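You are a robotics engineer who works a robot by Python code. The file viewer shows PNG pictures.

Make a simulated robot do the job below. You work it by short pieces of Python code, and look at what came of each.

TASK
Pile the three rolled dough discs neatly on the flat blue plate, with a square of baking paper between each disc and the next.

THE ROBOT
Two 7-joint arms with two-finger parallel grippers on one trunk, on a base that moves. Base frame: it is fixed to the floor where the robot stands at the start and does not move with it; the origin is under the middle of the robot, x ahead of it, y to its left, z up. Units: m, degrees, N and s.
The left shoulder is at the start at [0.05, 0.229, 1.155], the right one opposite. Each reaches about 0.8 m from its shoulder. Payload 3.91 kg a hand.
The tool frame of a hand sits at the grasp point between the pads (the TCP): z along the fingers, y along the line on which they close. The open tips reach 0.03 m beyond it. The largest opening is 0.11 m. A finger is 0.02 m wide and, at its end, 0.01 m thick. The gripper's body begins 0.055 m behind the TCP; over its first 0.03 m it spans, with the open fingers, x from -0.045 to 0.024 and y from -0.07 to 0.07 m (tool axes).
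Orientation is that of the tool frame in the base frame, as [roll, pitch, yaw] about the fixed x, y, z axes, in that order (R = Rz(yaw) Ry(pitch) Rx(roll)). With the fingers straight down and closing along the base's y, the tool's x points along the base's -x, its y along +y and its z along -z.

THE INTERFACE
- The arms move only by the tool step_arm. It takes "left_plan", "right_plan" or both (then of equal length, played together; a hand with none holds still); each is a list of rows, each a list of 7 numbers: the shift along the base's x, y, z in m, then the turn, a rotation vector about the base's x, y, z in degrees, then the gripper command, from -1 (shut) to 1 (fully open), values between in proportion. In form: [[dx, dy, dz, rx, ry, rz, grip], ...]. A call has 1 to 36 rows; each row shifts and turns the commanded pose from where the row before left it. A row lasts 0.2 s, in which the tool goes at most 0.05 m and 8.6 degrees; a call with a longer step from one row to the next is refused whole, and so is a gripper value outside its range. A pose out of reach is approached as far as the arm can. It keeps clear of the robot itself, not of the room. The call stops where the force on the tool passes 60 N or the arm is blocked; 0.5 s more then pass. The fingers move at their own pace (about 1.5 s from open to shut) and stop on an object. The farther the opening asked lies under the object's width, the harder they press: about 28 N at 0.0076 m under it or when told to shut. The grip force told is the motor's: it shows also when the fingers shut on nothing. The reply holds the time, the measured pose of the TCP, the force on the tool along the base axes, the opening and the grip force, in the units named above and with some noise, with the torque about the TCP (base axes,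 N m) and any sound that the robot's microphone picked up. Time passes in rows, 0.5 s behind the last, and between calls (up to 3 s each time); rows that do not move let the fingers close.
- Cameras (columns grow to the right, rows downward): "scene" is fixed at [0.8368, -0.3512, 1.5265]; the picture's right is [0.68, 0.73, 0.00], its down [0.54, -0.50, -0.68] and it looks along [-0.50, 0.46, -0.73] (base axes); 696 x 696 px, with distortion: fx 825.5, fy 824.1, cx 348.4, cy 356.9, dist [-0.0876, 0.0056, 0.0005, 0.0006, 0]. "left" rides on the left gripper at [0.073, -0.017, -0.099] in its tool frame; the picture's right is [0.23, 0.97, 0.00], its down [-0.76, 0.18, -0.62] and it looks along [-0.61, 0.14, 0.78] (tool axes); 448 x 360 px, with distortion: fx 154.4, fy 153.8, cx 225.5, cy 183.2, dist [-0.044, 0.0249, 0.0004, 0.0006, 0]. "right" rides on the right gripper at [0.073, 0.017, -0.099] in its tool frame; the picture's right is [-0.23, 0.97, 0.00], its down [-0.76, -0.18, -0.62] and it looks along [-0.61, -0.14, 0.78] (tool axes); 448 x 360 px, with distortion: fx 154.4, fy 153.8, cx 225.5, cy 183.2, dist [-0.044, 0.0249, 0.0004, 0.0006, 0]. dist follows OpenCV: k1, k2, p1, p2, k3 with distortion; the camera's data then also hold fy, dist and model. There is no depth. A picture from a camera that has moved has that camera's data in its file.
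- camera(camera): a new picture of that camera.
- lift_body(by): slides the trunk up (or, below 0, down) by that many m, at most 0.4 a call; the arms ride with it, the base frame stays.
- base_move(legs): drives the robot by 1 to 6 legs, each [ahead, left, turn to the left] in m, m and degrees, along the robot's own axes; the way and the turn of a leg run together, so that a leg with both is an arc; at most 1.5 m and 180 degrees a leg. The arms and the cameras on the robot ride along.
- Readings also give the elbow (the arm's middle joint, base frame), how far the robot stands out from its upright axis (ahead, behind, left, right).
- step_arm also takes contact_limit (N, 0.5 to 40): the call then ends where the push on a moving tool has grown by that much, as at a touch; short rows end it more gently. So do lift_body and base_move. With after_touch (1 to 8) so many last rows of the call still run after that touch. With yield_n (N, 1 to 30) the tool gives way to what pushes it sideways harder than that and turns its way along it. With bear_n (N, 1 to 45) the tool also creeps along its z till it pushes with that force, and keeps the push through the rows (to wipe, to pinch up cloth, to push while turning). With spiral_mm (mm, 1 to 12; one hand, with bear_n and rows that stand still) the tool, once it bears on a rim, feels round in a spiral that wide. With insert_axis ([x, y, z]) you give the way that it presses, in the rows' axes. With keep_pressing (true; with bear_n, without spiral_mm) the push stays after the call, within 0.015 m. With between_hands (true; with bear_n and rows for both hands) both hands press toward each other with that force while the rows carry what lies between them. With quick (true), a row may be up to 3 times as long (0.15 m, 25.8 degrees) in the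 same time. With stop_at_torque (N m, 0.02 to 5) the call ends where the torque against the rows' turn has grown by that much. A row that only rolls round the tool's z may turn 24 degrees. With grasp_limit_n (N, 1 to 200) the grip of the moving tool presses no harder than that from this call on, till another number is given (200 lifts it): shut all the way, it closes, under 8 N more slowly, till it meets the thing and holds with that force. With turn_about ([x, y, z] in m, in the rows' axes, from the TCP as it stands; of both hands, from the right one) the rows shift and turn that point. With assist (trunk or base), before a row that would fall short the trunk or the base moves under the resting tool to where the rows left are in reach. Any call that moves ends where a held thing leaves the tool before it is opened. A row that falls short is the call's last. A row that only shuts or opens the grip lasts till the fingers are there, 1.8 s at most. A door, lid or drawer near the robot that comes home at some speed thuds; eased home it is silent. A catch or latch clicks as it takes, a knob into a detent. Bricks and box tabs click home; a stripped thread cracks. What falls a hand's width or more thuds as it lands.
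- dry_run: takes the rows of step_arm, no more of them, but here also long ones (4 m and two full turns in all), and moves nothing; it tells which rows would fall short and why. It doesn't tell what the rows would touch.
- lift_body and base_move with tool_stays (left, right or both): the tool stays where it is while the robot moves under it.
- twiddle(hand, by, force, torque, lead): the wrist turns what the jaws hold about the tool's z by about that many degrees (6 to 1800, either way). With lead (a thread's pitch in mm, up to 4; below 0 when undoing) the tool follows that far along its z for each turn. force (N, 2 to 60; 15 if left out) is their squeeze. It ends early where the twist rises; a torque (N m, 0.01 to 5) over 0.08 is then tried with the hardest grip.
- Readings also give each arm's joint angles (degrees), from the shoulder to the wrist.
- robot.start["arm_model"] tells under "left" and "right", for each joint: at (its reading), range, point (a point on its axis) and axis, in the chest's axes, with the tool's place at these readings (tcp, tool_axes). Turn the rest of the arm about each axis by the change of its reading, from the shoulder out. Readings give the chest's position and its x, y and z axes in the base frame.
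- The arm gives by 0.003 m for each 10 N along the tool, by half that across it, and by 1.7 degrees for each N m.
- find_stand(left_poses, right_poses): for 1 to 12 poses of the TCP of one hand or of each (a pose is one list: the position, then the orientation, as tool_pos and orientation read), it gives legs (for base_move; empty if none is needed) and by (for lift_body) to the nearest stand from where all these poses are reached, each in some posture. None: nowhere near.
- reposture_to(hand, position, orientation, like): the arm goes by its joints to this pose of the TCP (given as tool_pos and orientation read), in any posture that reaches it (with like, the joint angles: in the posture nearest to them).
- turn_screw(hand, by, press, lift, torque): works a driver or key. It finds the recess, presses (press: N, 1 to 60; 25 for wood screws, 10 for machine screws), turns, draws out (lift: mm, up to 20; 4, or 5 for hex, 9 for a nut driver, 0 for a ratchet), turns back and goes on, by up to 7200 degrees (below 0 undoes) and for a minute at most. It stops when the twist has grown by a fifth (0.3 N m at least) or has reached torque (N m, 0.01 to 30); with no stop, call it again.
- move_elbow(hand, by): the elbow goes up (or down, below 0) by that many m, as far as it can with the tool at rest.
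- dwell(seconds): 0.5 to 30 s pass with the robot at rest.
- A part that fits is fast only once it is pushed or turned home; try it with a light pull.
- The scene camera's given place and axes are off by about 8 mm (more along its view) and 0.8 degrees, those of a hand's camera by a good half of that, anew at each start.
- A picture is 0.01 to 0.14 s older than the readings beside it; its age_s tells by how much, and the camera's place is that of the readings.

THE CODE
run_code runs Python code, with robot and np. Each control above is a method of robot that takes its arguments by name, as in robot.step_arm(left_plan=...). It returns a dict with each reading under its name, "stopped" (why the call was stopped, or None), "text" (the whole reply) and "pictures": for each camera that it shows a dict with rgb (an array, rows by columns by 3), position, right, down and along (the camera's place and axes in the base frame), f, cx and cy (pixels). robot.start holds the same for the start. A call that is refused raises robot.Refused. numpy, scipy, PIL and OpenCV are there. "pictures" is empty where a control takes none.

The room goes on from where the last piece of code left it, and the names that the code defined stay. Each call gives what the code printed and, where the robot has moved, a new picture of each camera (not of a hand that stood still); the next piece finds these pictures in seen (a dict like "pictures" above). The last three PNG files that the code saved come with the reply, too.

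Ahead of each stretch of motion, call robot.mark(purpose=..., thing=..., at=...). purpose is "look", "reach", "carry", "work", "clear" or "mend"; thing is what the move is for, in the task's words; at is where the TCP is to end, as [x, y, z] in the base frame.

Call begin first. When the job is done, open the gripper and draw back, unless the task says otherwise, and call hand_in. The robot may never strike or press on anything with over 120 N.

Request:
begin()

```text
The code runs in /workdir/runs/start0.
time_s: 0.0
left_tool_pos: [0.4471, 0.2293, 1.1373]
left_orientation: [-179.9, 0.0, -180.0]
left_ft_force: [-0.4, -0.2, 0.5]
left_moment: [0.02, -0.05, 0.03]
left_finger_gap: 0.1102
left_finger_force: 0.0
left_joint angles: [99.6, 46.1, -71.1, 97.4, -79.2, 114.5, -125.1]
left_elbow: [0.2777, 0.4393, 1.1996]
right_tool_pos: [0.3291, -0.1268, 1.1465]
right_orientation: [179.9, 0.0, -180.0]
right_ft_force: [0.2, -0.2, 0.4]
right_moment: [0.02, 0.01, 0.01]
right_finger_gap: 0.1101
right_finger_force: 0.1
right_joint angles: [98.1, 35.6, -61.4, 118.2, -66.7, 115.2, -90.4]
right_elbow: [0.3082, -0.3944, 1.2001]
trunk travel left (down, up): [-0.375, 0.128]
robot x, y, heading: [-0.0025, 0.0017, 0.4]
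stands out: [0.494, 0.295, 0.509, 0.464]
chest position: [0.0002, 0.0002, 1.155]
chest axes: [[1.0, 0.0, 0.0], [0.0, 1.0, 0.0], [0.0, 0.0, 1.0]]
at 0 s; pictures: scene, right, left
```

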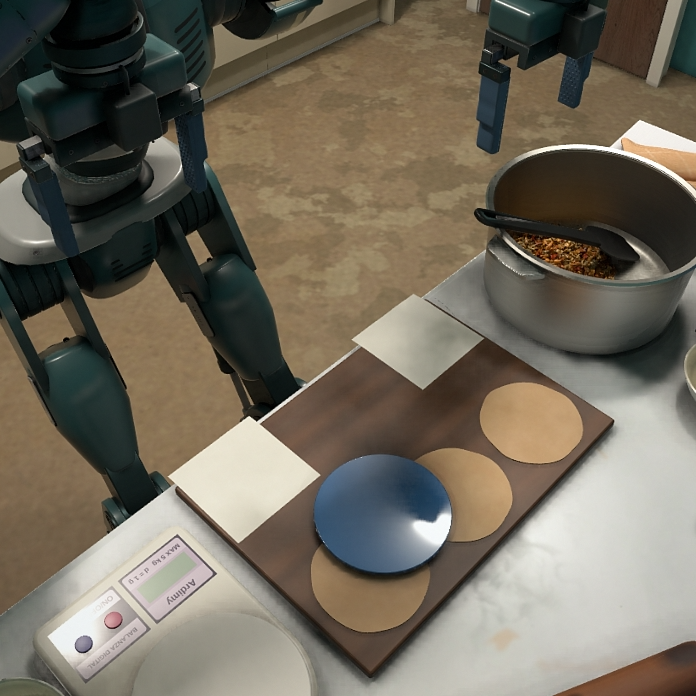

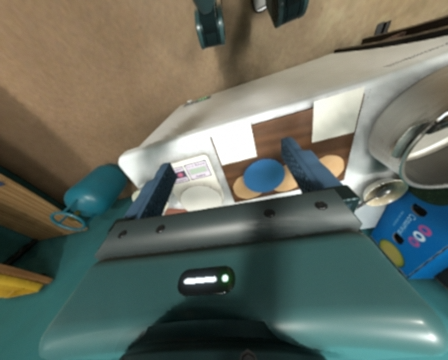

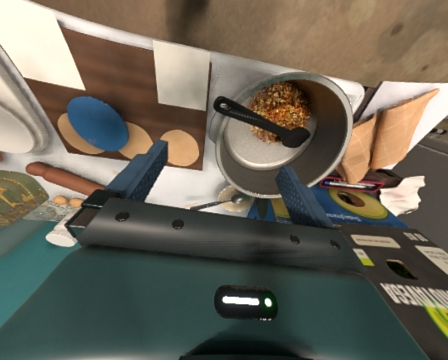

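```python
from PIL import Image
import cv2, os
print(robot.start.keys())
for k,v in robot.start['pictures'].items():
    print(k, {a:(b if a!='rgb' else b.shape) for a,b in v.items()})
print(robot.start['arm_model'])
P0=robot.start['pictures']
def crop(p,box,s,name):
    im=Image.fromarray(p['rgb']).crop(box)
    im=im.resize((int(im.width*s),int(im.height*s)),Image.BICUBIC); im.save(name)
crop(P0['scene'],(150,270,630,690),2.5,'s.png')
crop(P0['left'],(0,0,260,220),4.5,'l.png')
crop(P0['right'],(160,60,400,240),5,'r.png')
print(os.getcwd(), os.listdir('.'))
```

```text
dict_keys(['stopped', 'text', 'time_s', 'left_tool_pos', 'left_orientation', 'left_ft_force', 'left_moment', 'left_finger_gap', 'left_finger_force', 'left_joint angles', 'left_elbow', 'right_tool_pos', 'right_orientation', 'right_ft_force', 'right_moment', 'right_finger_gap', 'right_finger_force', 'right_joint angles', 'right_elbow', 'trunk travel left (down, up)', 'robot x, y, heading', 'stands out', 'chest position', 'chest axes', 'pictures', 'arm_model'])
scene {'position': array([ 0.8368, -0.3512,  1.5265]), 'right': array([0.679 , 0.7341, 0.    ]), 'down': array([ 0.5374, -0.497 , -0.6813]), 'along': array([-0.5002,  0.4626, -0.732 ]), 'f': 825.5, 'cx': 348.4, 'cy': 356.9, 'fy': 824.1, 'dist': array([-0.0876,  0.0056,  0.0005,  0.0006,  0.    ]), 'model': 'radial', 'age_s': 0.111, 'rgb': (696, 696, 3)}
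right {'position': array([ 0.2566, -0.1107,  1.2467]), 'right': array([0.2277, 0.9737, 0.0014]), 'down': array([ 0.7612, -0.1789,  0.6235]), 'along': array([ 0.6073, -0.1409, -0.7819]), 'f': 154.4, 'cx': 225.5, 'cy': 183.2, 'fy': 153.8, 'dist': array([-0.044 ,  0.0249,  0.0004,  0.0006,  0.    ]), 'model': 'radial', 'age_s': 0.022, 'rgb': (360, 448, 3)}
left {'position': array([0.3738, 0.211 , 1.2376]), 'right': array([-0.2283,  0.9736, -0.0013]), 'down': array([0.7615, 0.1794, 0.6228]), 'along': array([ 0.6066,  0.1413, -0.7823]), 'f': 154.4, 'cx': 225.5, 'cy': 183.2, 'fy': 153.8, 'dist': array([-0.044 ,  0.0249,  0.0004,  0.0006,  0.    ]), 'model': 'radial', 'age_s': 0.031, 'rgb': (360, 448, 3)}
{'left': {'at': [99.62, 46.07, -71.06, 97.39, -79.16, 114.52, -125.09], 'range': [[-66.0, 170.0], [-23.0, 147.0], [-147.0, 147.0], [2.0, 144.0], [-164.0, 164.0], [-115.0, 115.0], [-172.0, 172.0]], 'point': [[0.05, 0.1646, 0.0], [0.05, 0.229, 0.0], [0.1136, 0.296, 0.0108], [0.2744, 0.4391, 0.0446], [0.3399, 0.3803, 0.0879], [0.4468, 0.2287, 0.1726], [0.4468, 0.2287, 0.1176]], 'axis': [[0.0, -1.0, 0.0], [-0.1671, 0.0, 0.9859], [-0.6841, -0.7201, -0.1159], [0.3885, -0.2252, -0.8935], [-0.5243, 0.7434, -0.4153], [0.8173, 0.5762, -0.0004], [0.0001, 0.0005, 1.0]], 'slides': [False, False, False, False, False, False, False], 'tcp': [0.4468, 0.2286, -0.0174], 'tool_axes': [[-1.0, -0.0016, 0.0001], [-0.0016, 1.0, -0.0005], [-0.0001, -0.0005, -1.0]]}, 'right': {'at': [98.07, 35.59, -61.41, 118.19, -66.68, 115.16, -90.38], 'range': [[-66.0, 170.0], [-23.0, 147.0], [-147.0, 147.0], [2.0, 144.0], [-164.0, 164.0], [-115.0, 115.0], [-172.0, 172.0]], 'point': [[0.05, -0.1646, 0.0], [0.05, -0.229, 0.0], [0.1249, -0.2831, 0.0106], [0.3084, -0.3951, 0.0463], [0.3273, -0.3118, 0.0944], [0.3286, -0.1274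, 0.1815], [0.3286, -0.1273, 0.1265]], 'axis': [[0.0, -1.0, 0.0], [0.1403, 0.0, -0.9901], [0.8052, -0.582, 0.1141], [-0.399, -0.3892, 0.8303], [0.0063, 0.9043, 0.4269], [-1.0, 0.0072, -0.0004], [0.0004, 0.0019, -1.0]], 'slides': [False, False, False, False, False, False, False], 'tcp': [0.3287, -0.127, -0.0085], 'tool_axes': [[-1.0, 0.0006, -0.0004], [0.0006, 1.0, 0.0019], [0.0004, 0.0019, -1.0]]}}
/workdir/runs/start0 ['now.json', '.link', 'r.png', '.new', '.mark', 's.png', '.shown', 'l.png', 'printed.txt', 'pics']
at 0 s; pictures: s.png, l.png, r.png
```

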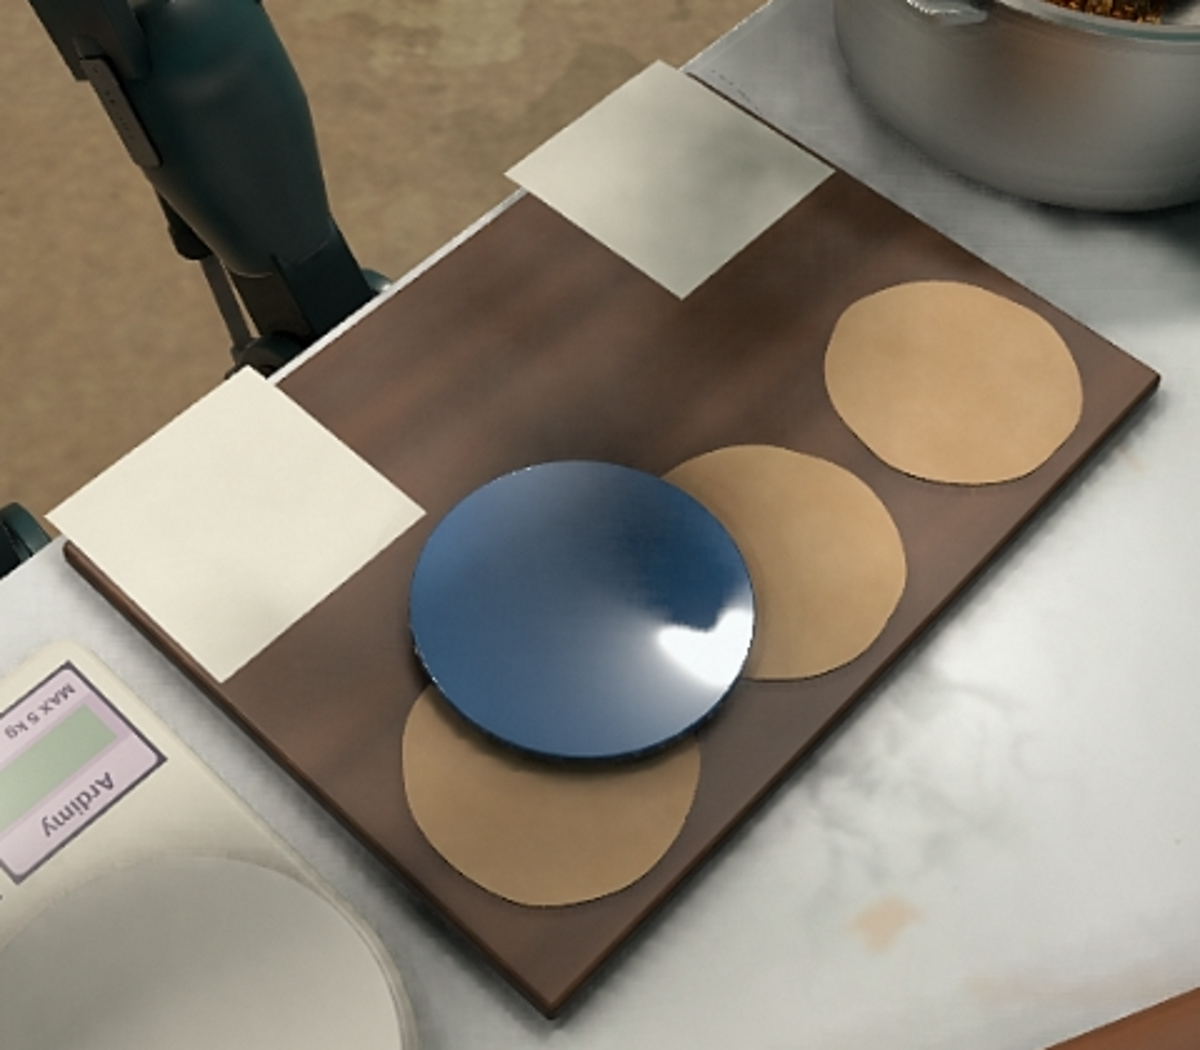

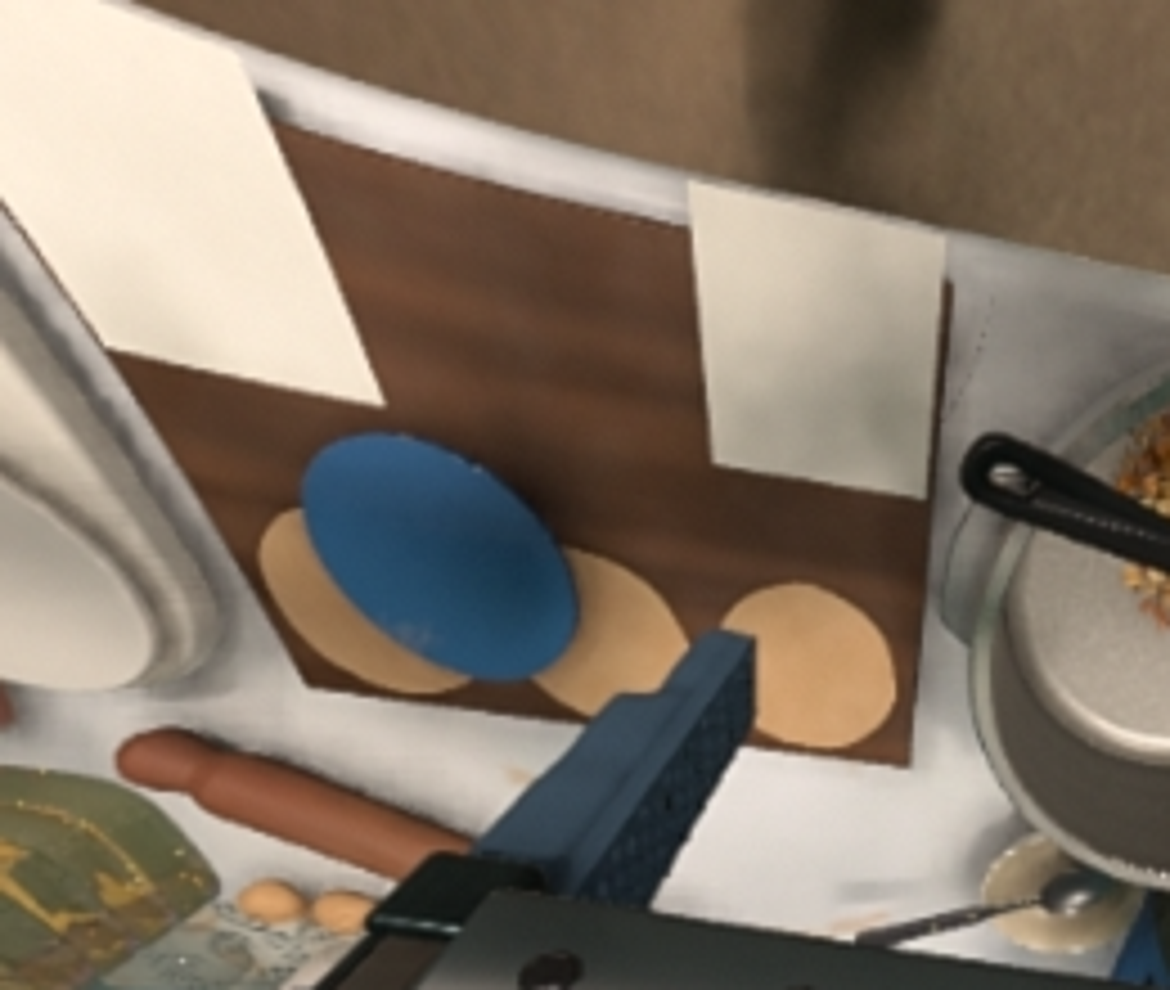

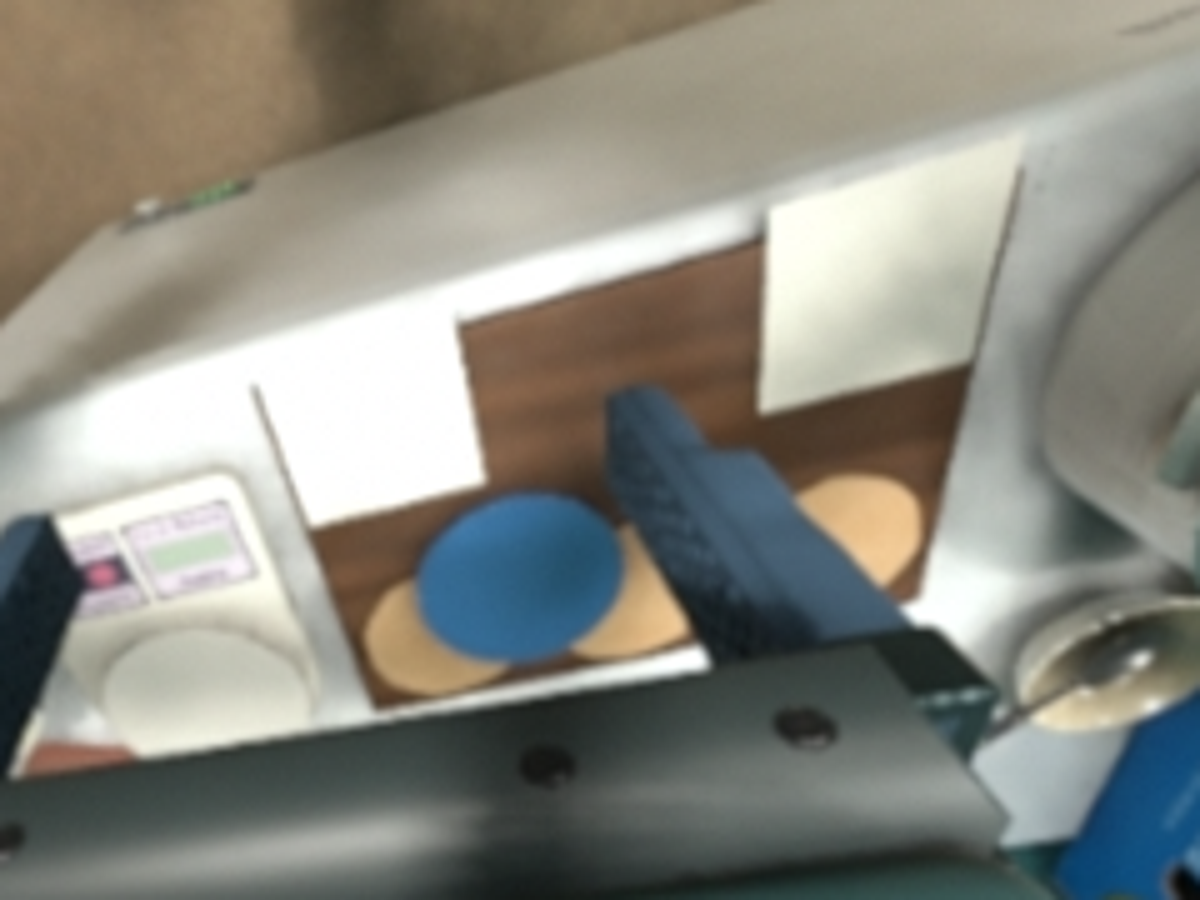

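```python
def Kof(p): return np.array([[p['f'],0,p['cx']],[0,p['fy'],p['cy']],[0,0,1.]])
def Rof(p): return np.array([p['right'],p['down'],p['along']]).T
def ray(p,uv):
    uv=np.array(uv,float).reshape(-1,1,2)
    n=cv2.undistortPointsIter(uv,Kof(p),np.array(p['dist']),None,None,(3,50,1e-9)).reshape(-1,2)
    d=np.c_[n,np.ones(len(n))]@Rof(p).T
    return d/np.linalg.norm(d,axis=1)[:,None]
def onz(p,uv,z):
    d=ray(p,uv); o=np.array(p['position'])
    return o+d*((z-o[2])/d[:,2])[:,None]
def proj(p,X):
    X=np.array(X,float).reshape(-1,3)
    c=(X-p['position'])@Rof(p)
    uv,_=cv2.projectPoints(c,np.zeros(3),np.zeros(3),Kof(p),np.array(p['dist']))
    return uv.reshape(-1,2)
def tri(obs):
    A=np.zeros((3,3));b=np.zeros(3)
    for p,uv in obs:
        d=ray(p,uv)[0];M=np.eye(3)-np.outer(d,d);A+=M;b+=M@p['position']
    X=np.linalg.solve(A,b)
    return X,[np.round(proj(p,X)[0]-uv,1) for p,uv in obs]
S=lambda x,y:(150+(x+.5)/2.5-.5,270+(y+.5)/2.5-.5)
L=lambda x,y:((x+.5)/4.5-.5,(y+.5)/4.5-.5)
Rr=lambda x,y:(160+(x+.5)/5-.5,60+(y+.5)/5-.5)
sc,lc,rc=P0['scene'],P0['left'],P0['right']
pts={'paperL near-right':[S(504,176),L(689,180),Rr(768,208)],
'paperL near-left':[S(660,60),L(946,234),Rr(1025,133)],
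'paperL far-left':[S(835,171),L(925,498),Rr(973,360)],
'paperL far-right':[S(682,299),L(712,462),Rr(759,416)],
'paperR far-left':[S(427,513),L(385,406),Rr(486,482)],
'paperR far-right':[S(222,683),L(106,346),Rr(311,528)],
'board far-left':[S(1160,376),L(910,767),Rr(920,598)],
'board far-right':[S(553,1010),L(308,686),Rr(376,710)],
'plate c':[S(582,608),L(440,556),Rr(520,577)]}
for k,v in pts.items():
    print(k, *[str(x) for x in tri(list(zip([sc,lc,rc],v)))], '| s+l',tri([(sc,v[0]),(lc,v[1])])[0].round(4),'s+r',tri([(sc,v[0]),(rc,v[2])])[0].round(4))
crop(P0['scene'],(290,420,530,650),5,'s.png')
```

```text
paperL near-right [0.37055824 0.07582866 0.8654884 ] [array([-5.7,  5.6]), array([-0.2, -0.8]), array([4.4, 0.4])] | s+l [0.3728 0.0802 0.8737] s+r [0.3701 0.0755 0.8659]
paperL near-left [0.36484627 0.17934288 0.8658595 ] [array([-6.3,  5.9]), array([0.5, 0.7]), array([ 5.6, -0.2])] | s+l [0.3672 0.1814 0.8763] s+r [0.365  0.1811 0.8642]
paperL far-left [0.4680251  0.18639124 0.86476983] [array([-5.8,  5.8]), array([0.4, 0.2]), array([3.9, 0.6])] | s+l [0.4686 0.1883 0.8729] s+r [0.4682 0.1879 0.8634]
paperL far-right [0.47411792 0.08149439 0.86631467] [array([-6. ,  5.5]), array([-0. ,  0.1]), array([3.5, 0.5])] | s+l [0.4744 0.0856 0.8728] s+r [0.4742 0.0814 0.8664]
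paperR far-left [ 0.48203556 -0.06642201  0.86644223] [array([-5.2,  4. ]), array([-0.5, -1.2]), array([2.5, 0.9])] | s+l [ 0.4835 -0.0622  0.8711] s+r [ 0.4807 -0.0665  0.866 ]
paperR far-right [ 0.4879876  -0.16917672  0.86746497] [array([-4.3,  3.1]), array([-1.6, -2. ]), array([2. , 0.8])] | s+l [ 0.4897 -0.1653  0.8707] s+r [ 0.4863 -0.1694  0.8674]
board far-left [0.63467281 0.20124123 0.858828  ] [array([-5.6,  6.1]), array([ 0.3, -0.1]), array([2.8, 1. ])] | s+l [0.6341 0.203  0.8652] s+r [0.6348 0.2027 0.8575]
board far-right [ 0.65379236 -0.16320897  0.86014037] [array([-5.6,  3.4]), array([ 0.5, -1.3]), array([1.6, 1.3])] | s+l [ 0.6554 -0.1601  0.8654] s+r [ 0.6523 -0.1626  0.8566]
plate c [ 0.55103049 -0.0551092   0.86948622] [array([-8.9,  2.6]), array([1.8, 0.3]), array([1.8, 1.3])] | s+l [ 0.5526 -0.0523  0.8745] s+r [ 0.5518 -0.0526  0.8651]
at 0 s; pictures: s.png
```

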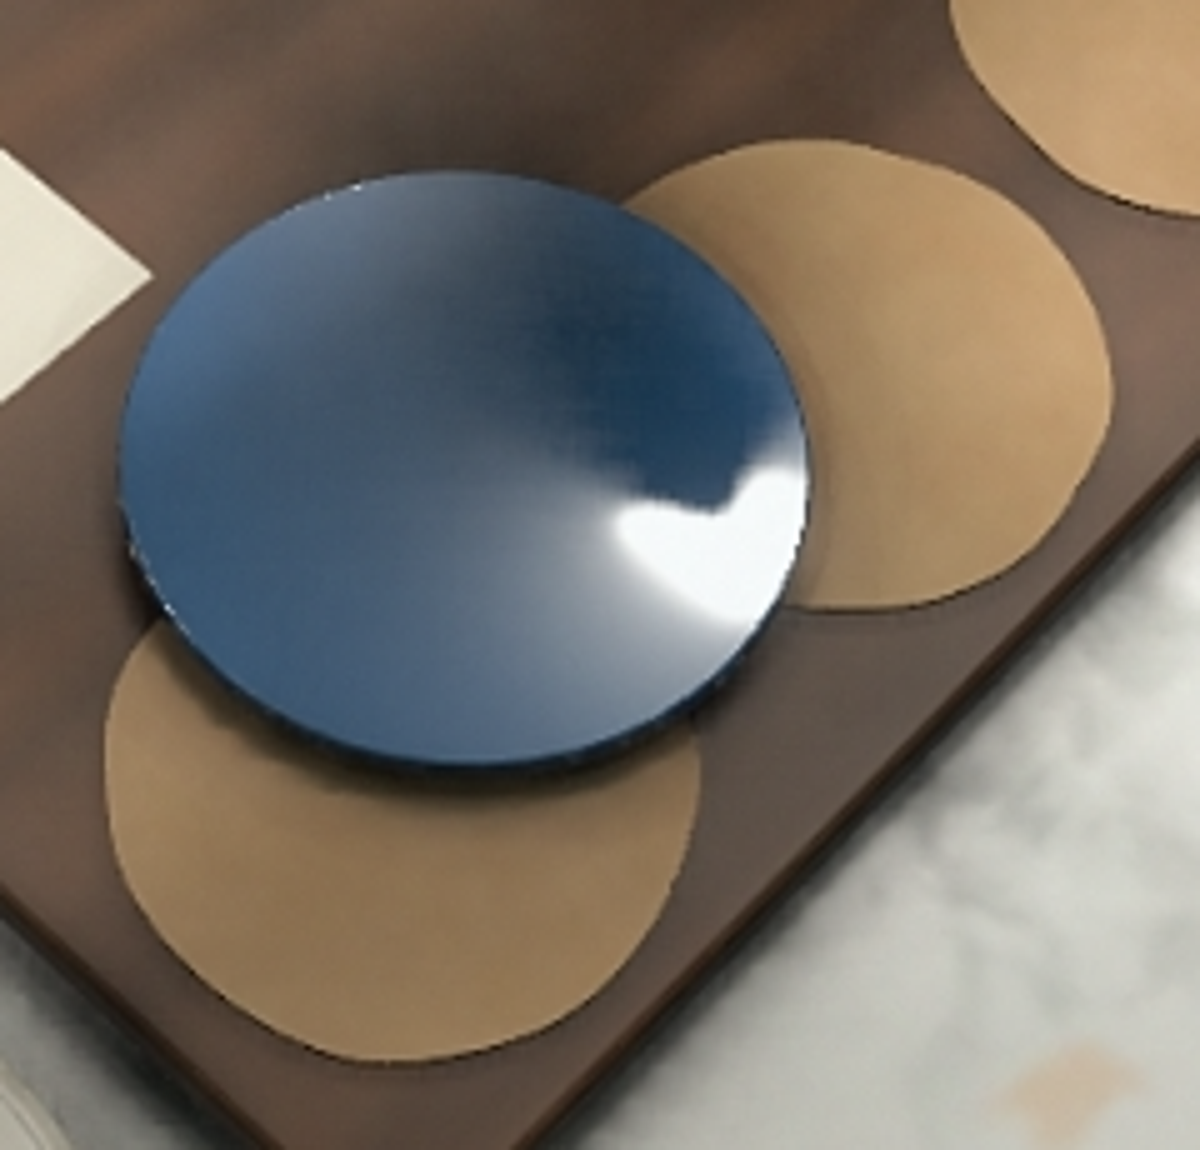

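```python
def avgpic(name,n=6):
    ps=[robot.camera(camera=name)['pictures'][name] for _ in range(n)]
    q=dict(ps[-1]); q['rgb']=np.mean([p['rgb'].astype(float) for p in ps],0).round().astype(np.uint8)
    return q
A0={n:avgpic(n) for n in ['scene','left','right']}
for n in A0: print(n,A0[n]['position'],A0[n]['along'])
def ortho(p,z,x0=0.33,x1=0.70,y0=-0.22,y1=0.25,res=0.0004):
    xs=np.arange(x1,x0,-res); ys=np.arange(y1,y0,-res)
    X,Y=np.meshgrid(xs,ys,indexing='ij')
    uv=proj(p,np.c_[X.ravel(),Y.ravel(),np.full(X.size,z)]).reshape(X.shape+(2,)).astype(np.float32)
    return cv2.remap(p['rgb'],uv[...,0],uv[...,1],cv2.INTER_CUBIC)
for n in A0: Image.fromarray(ortho(A0[n],0.863)).save('o_%s.png'%n)
```

```text
scene [ 0.8368 -0.3512  1.5265] [-0.5002  0.4626 -0.732 ]
left [0.3738 0.211  1.2376] [ 0.6066  0.1413 -0.7823]
right [ 0.2566 -0.1107  1.2467] [ 0.6073 -0.1409 -0.7819]
at 0 s; pictures: o_scene.png, o_left.png, o_right.png
```

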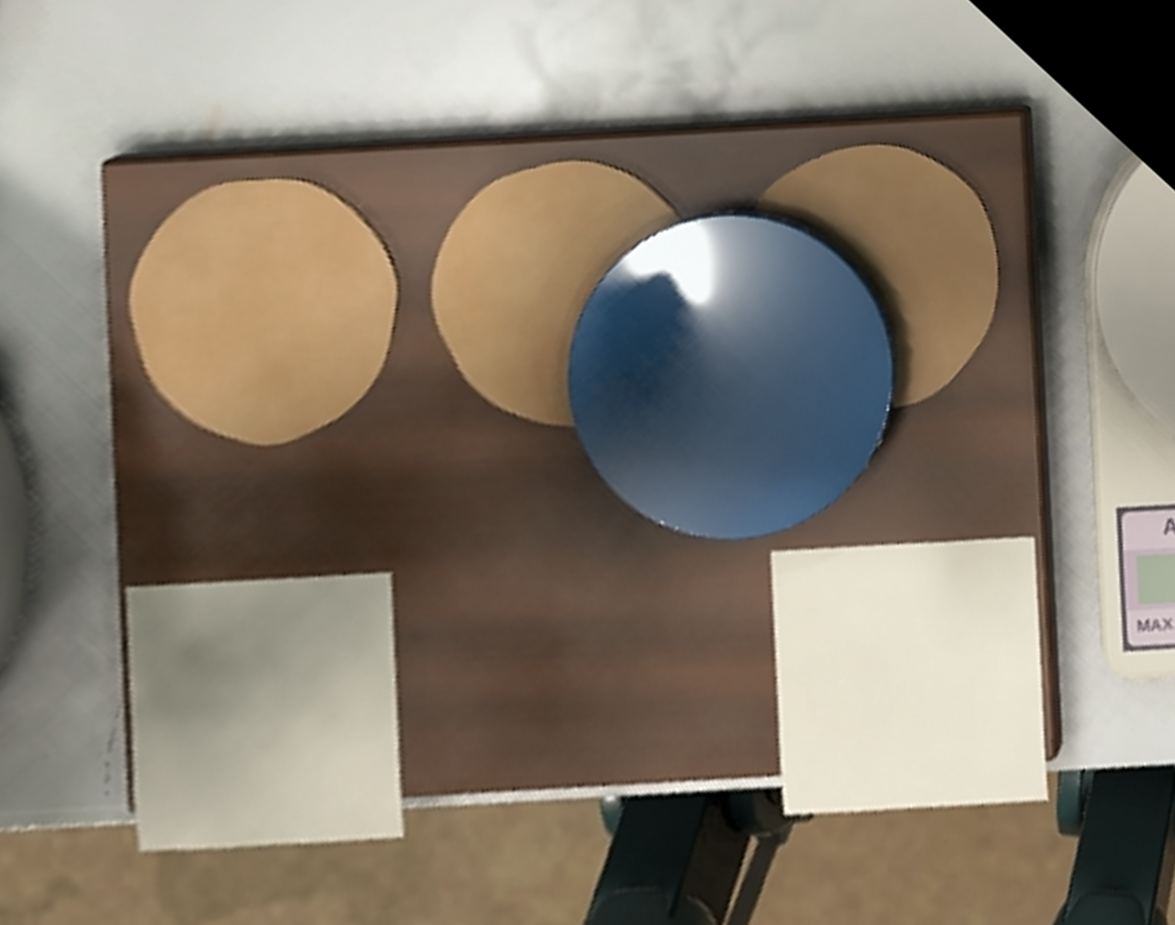

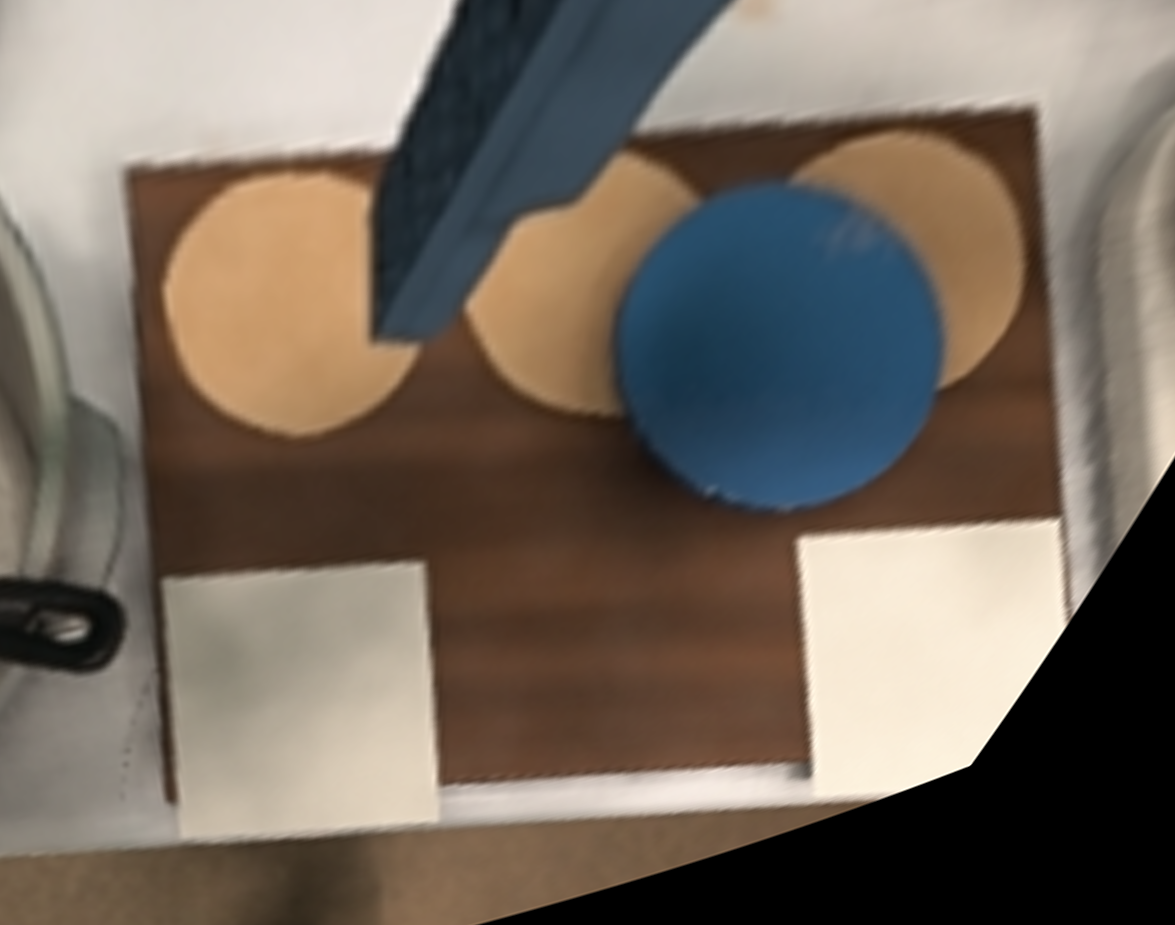

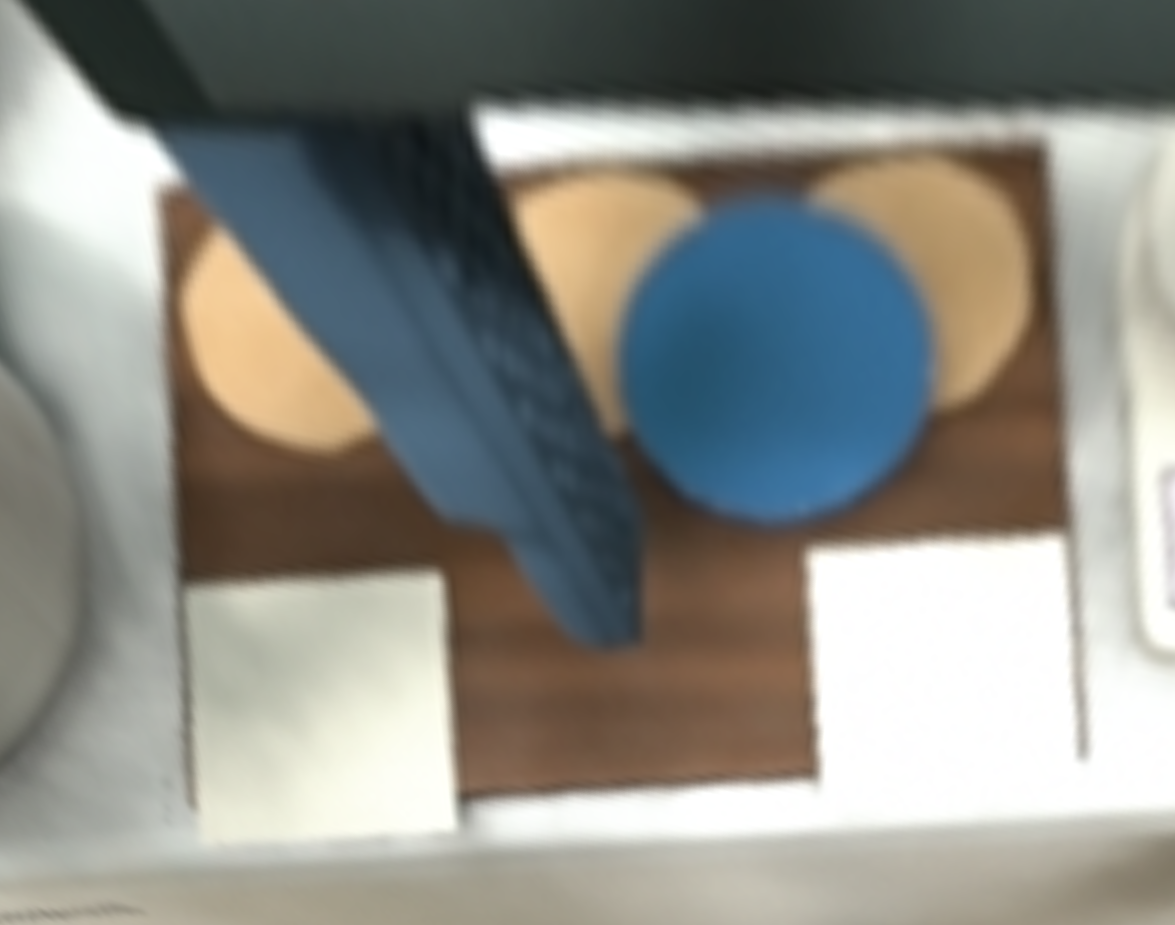

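```python
crop(A0['scene'],(460,20,620,170),7,'a.png')
crop(A0['scene'],(0,70,230,270),5,'b.png')
im=A0['scene']['rgb'][490:600,300:470].astype(float)/255
im=(im**0.5*255).astype(np.uint8)
Image.fromarray(im).resize((170*7,110*7),Image.BICUBIC).save('c.png')
r=robot.dry_run(left_plan=[[0.553-0.4471,0.04-0.2293,0.90-1.1373,0,0,0,-0.3]],right_plan=[[0.553-0.3291,-0.146+0.1268,0.90-1.1465,0,0,0,-0.3]])
print(r['text'])
```

```text
every row is in reach
at 0 s; pictures: scene, a.png, b.png, c.png
```

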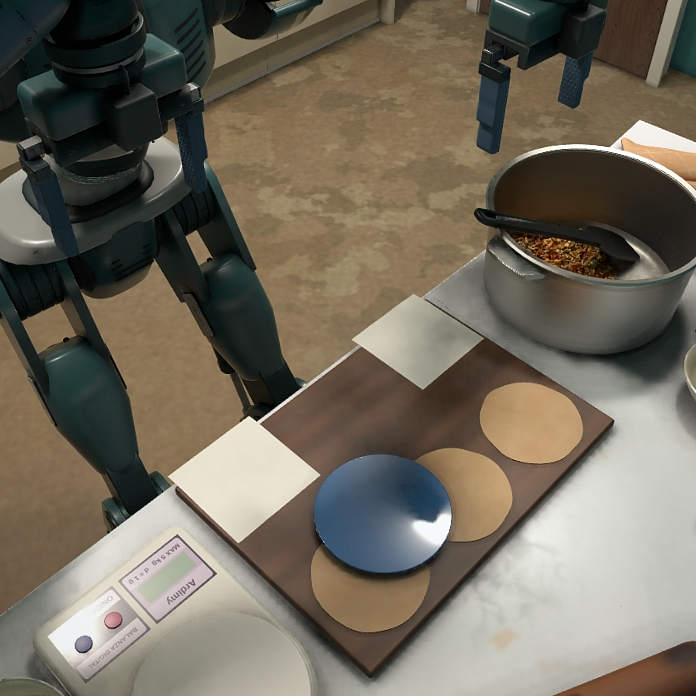

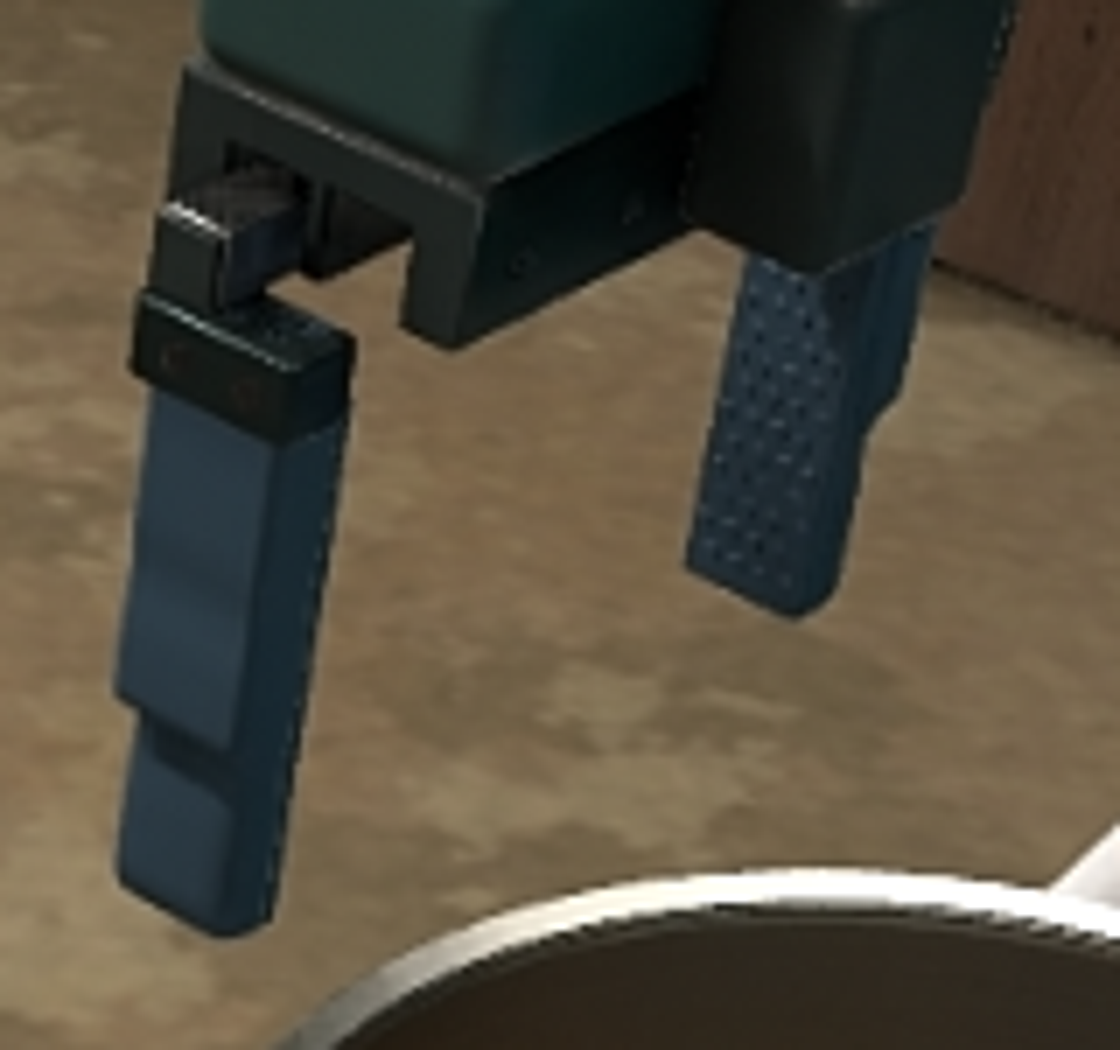

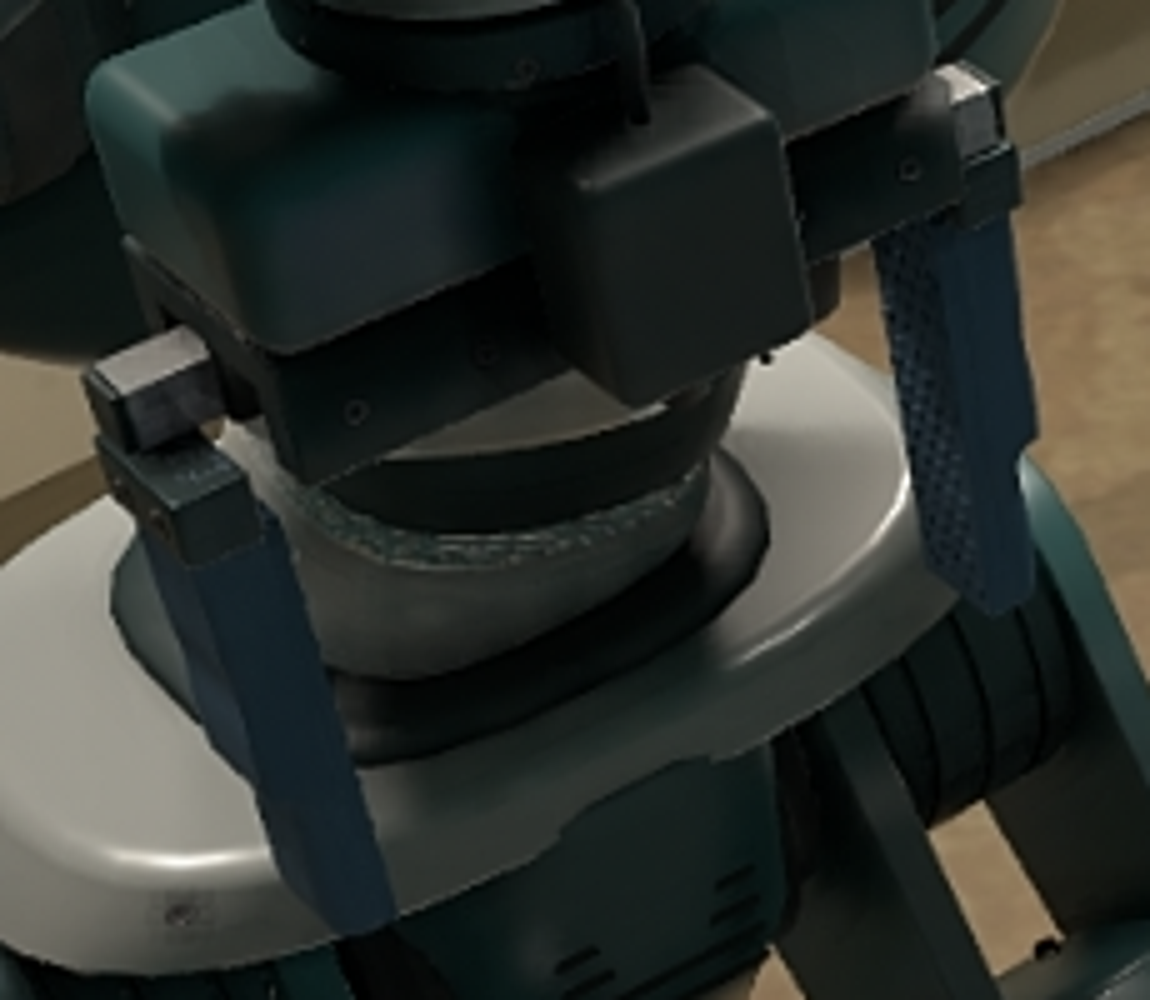

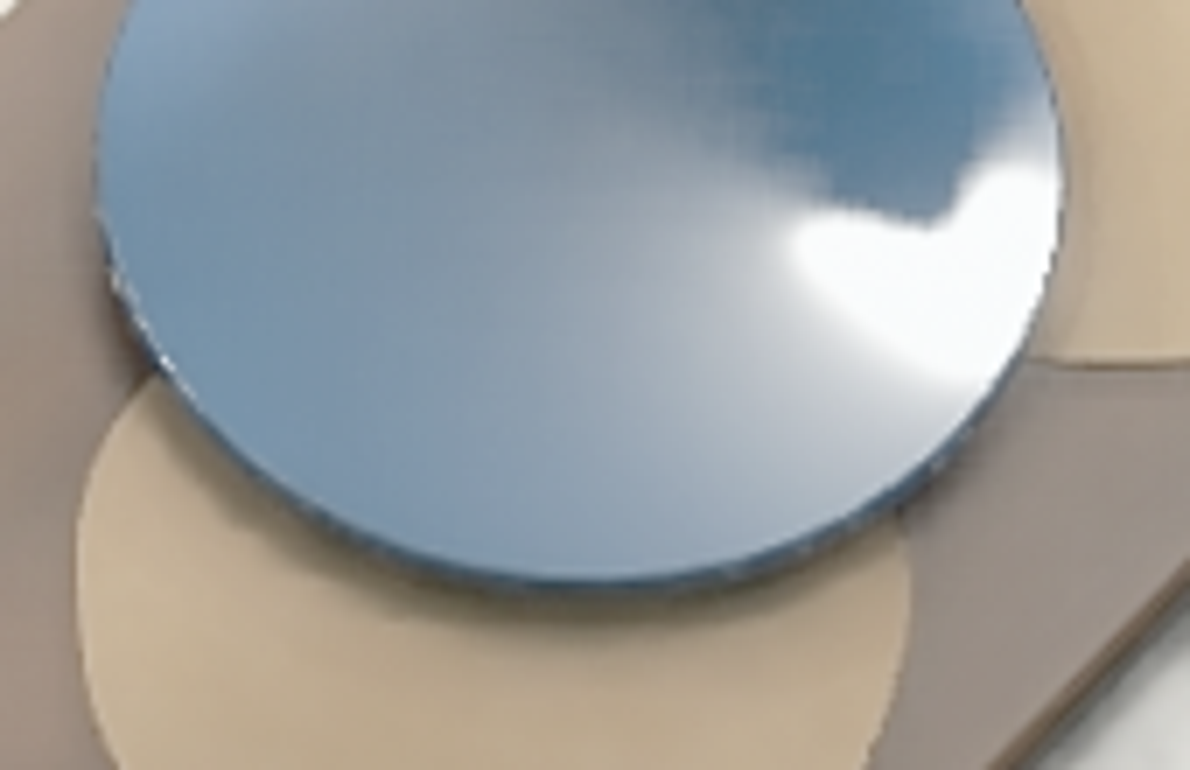

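```python
from scipy.spatial.transform import Rotation as Rot
sc,lc,rc=A0['scene'],A0['left'],A0['right']
print('spoon end',tri([(sc,(477,214)),(lc,(215,104))]))
print('scale red button',tri([(sc,(114,621)),(rc,Rr(101,574))]))
for z in (0.96,0.98,1.0):
    print(z,'pot rim scene',onz(sc,[(486,205),(560,148),(600,284)],z).round(3).tolist(),'left',onz(lc,[(216,145),(290,73),(352,120),(280,197)],z).round(3).tolist())
def Rtool(o): return Rot.from_euler('xyz',o,degrees=True).as_matrix()
def tipcorners(r,h):
    g=r[h+'_finger_gap']/2; R=Rtool(r[h+'_orientation']); p=np.array(r[h+'_tool_pos'])
    out=[]
    for s in (-1,1):
        out.append([p+R@np.array([x,s*y,0.03]) for x,y in [(-.01,g),(.01,g),(.01,g+.01),(-.01,g+.01)]])
    return np.array(out)
def show(p,box,s,name,polys=(),gamma=1.0):
    im=p['rgb'][box[1]:box[3],box[0]:box[2]]
    im=((im/255.)**gamma*255).astype(np.uint8)
    im=cv2.resize(im,None,fx=s,fy=s,interpolation=cv2.INTER_CUBIC)
    for P in polys:
        uv=(proj(p,P)-box[:2]+.5)*s-.5
        cv2.polylines(im,[np.round(uv*16).astype(np.int32)],True,(255,0,0),1,cv2.LINE_AA,4)
    Image.fromarray(im).save(name)
r0=robot.start
show(sc,(460,60,620,170),7,'a.png',tipcorners(r0,'left'),0.7)
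show(lc,(100,120,340,220),5,'b.png',tipcorners(r0,'left'),0.7)
show(rc,(110,120,350,220),5,'c.png',tipcorners(r0,'right'),0.7)
```

```text
spoon end (array([0.4226641 , 0.2086752 , 1.00757616]), [array([-2.5,  0.1]), array([0.9, 1.8])])
scale red button (array([ 0.48075454, -0.29490842,  0.87948827]), [array([-5.5,  0.8]), array([1.6, 0.2])])
0.96 pot rim scene [[0.382, 0.283, 0.96], [0.367, 0.442, 0.96], [0.55, 0.267, 0.96]] left [[0.501, 0.222, 0.96], [0.363, 0.306, 0.96], [0.4, 0.445, 0.96], [0.601, 0.403, 0.96]]
0.98 pot rim scene [[0.398, 0.26, 0.98], [0.384, 0.414, 0.98], [0.56, 0.245, 0.98]] left [[0.492, 0.221, 0.98], [0.364, 0.299, 0.98], [0.398, 0.428, 0.98], [0.584, 0.389, 0.98]]
1.0 pot rim scene [[0.414, 0.238, 1.0], [0.4, 0.386, 1.0], [0.571, 0.224, 1.0]] left [[0.483, 0.22, 1.0], [0.365, 0.292, 1.0], [0.396, 0.411, 1.0], [0.568, 0.375, 1.0]]
at 0 s; pictures: a.png, b.png, c.png
```

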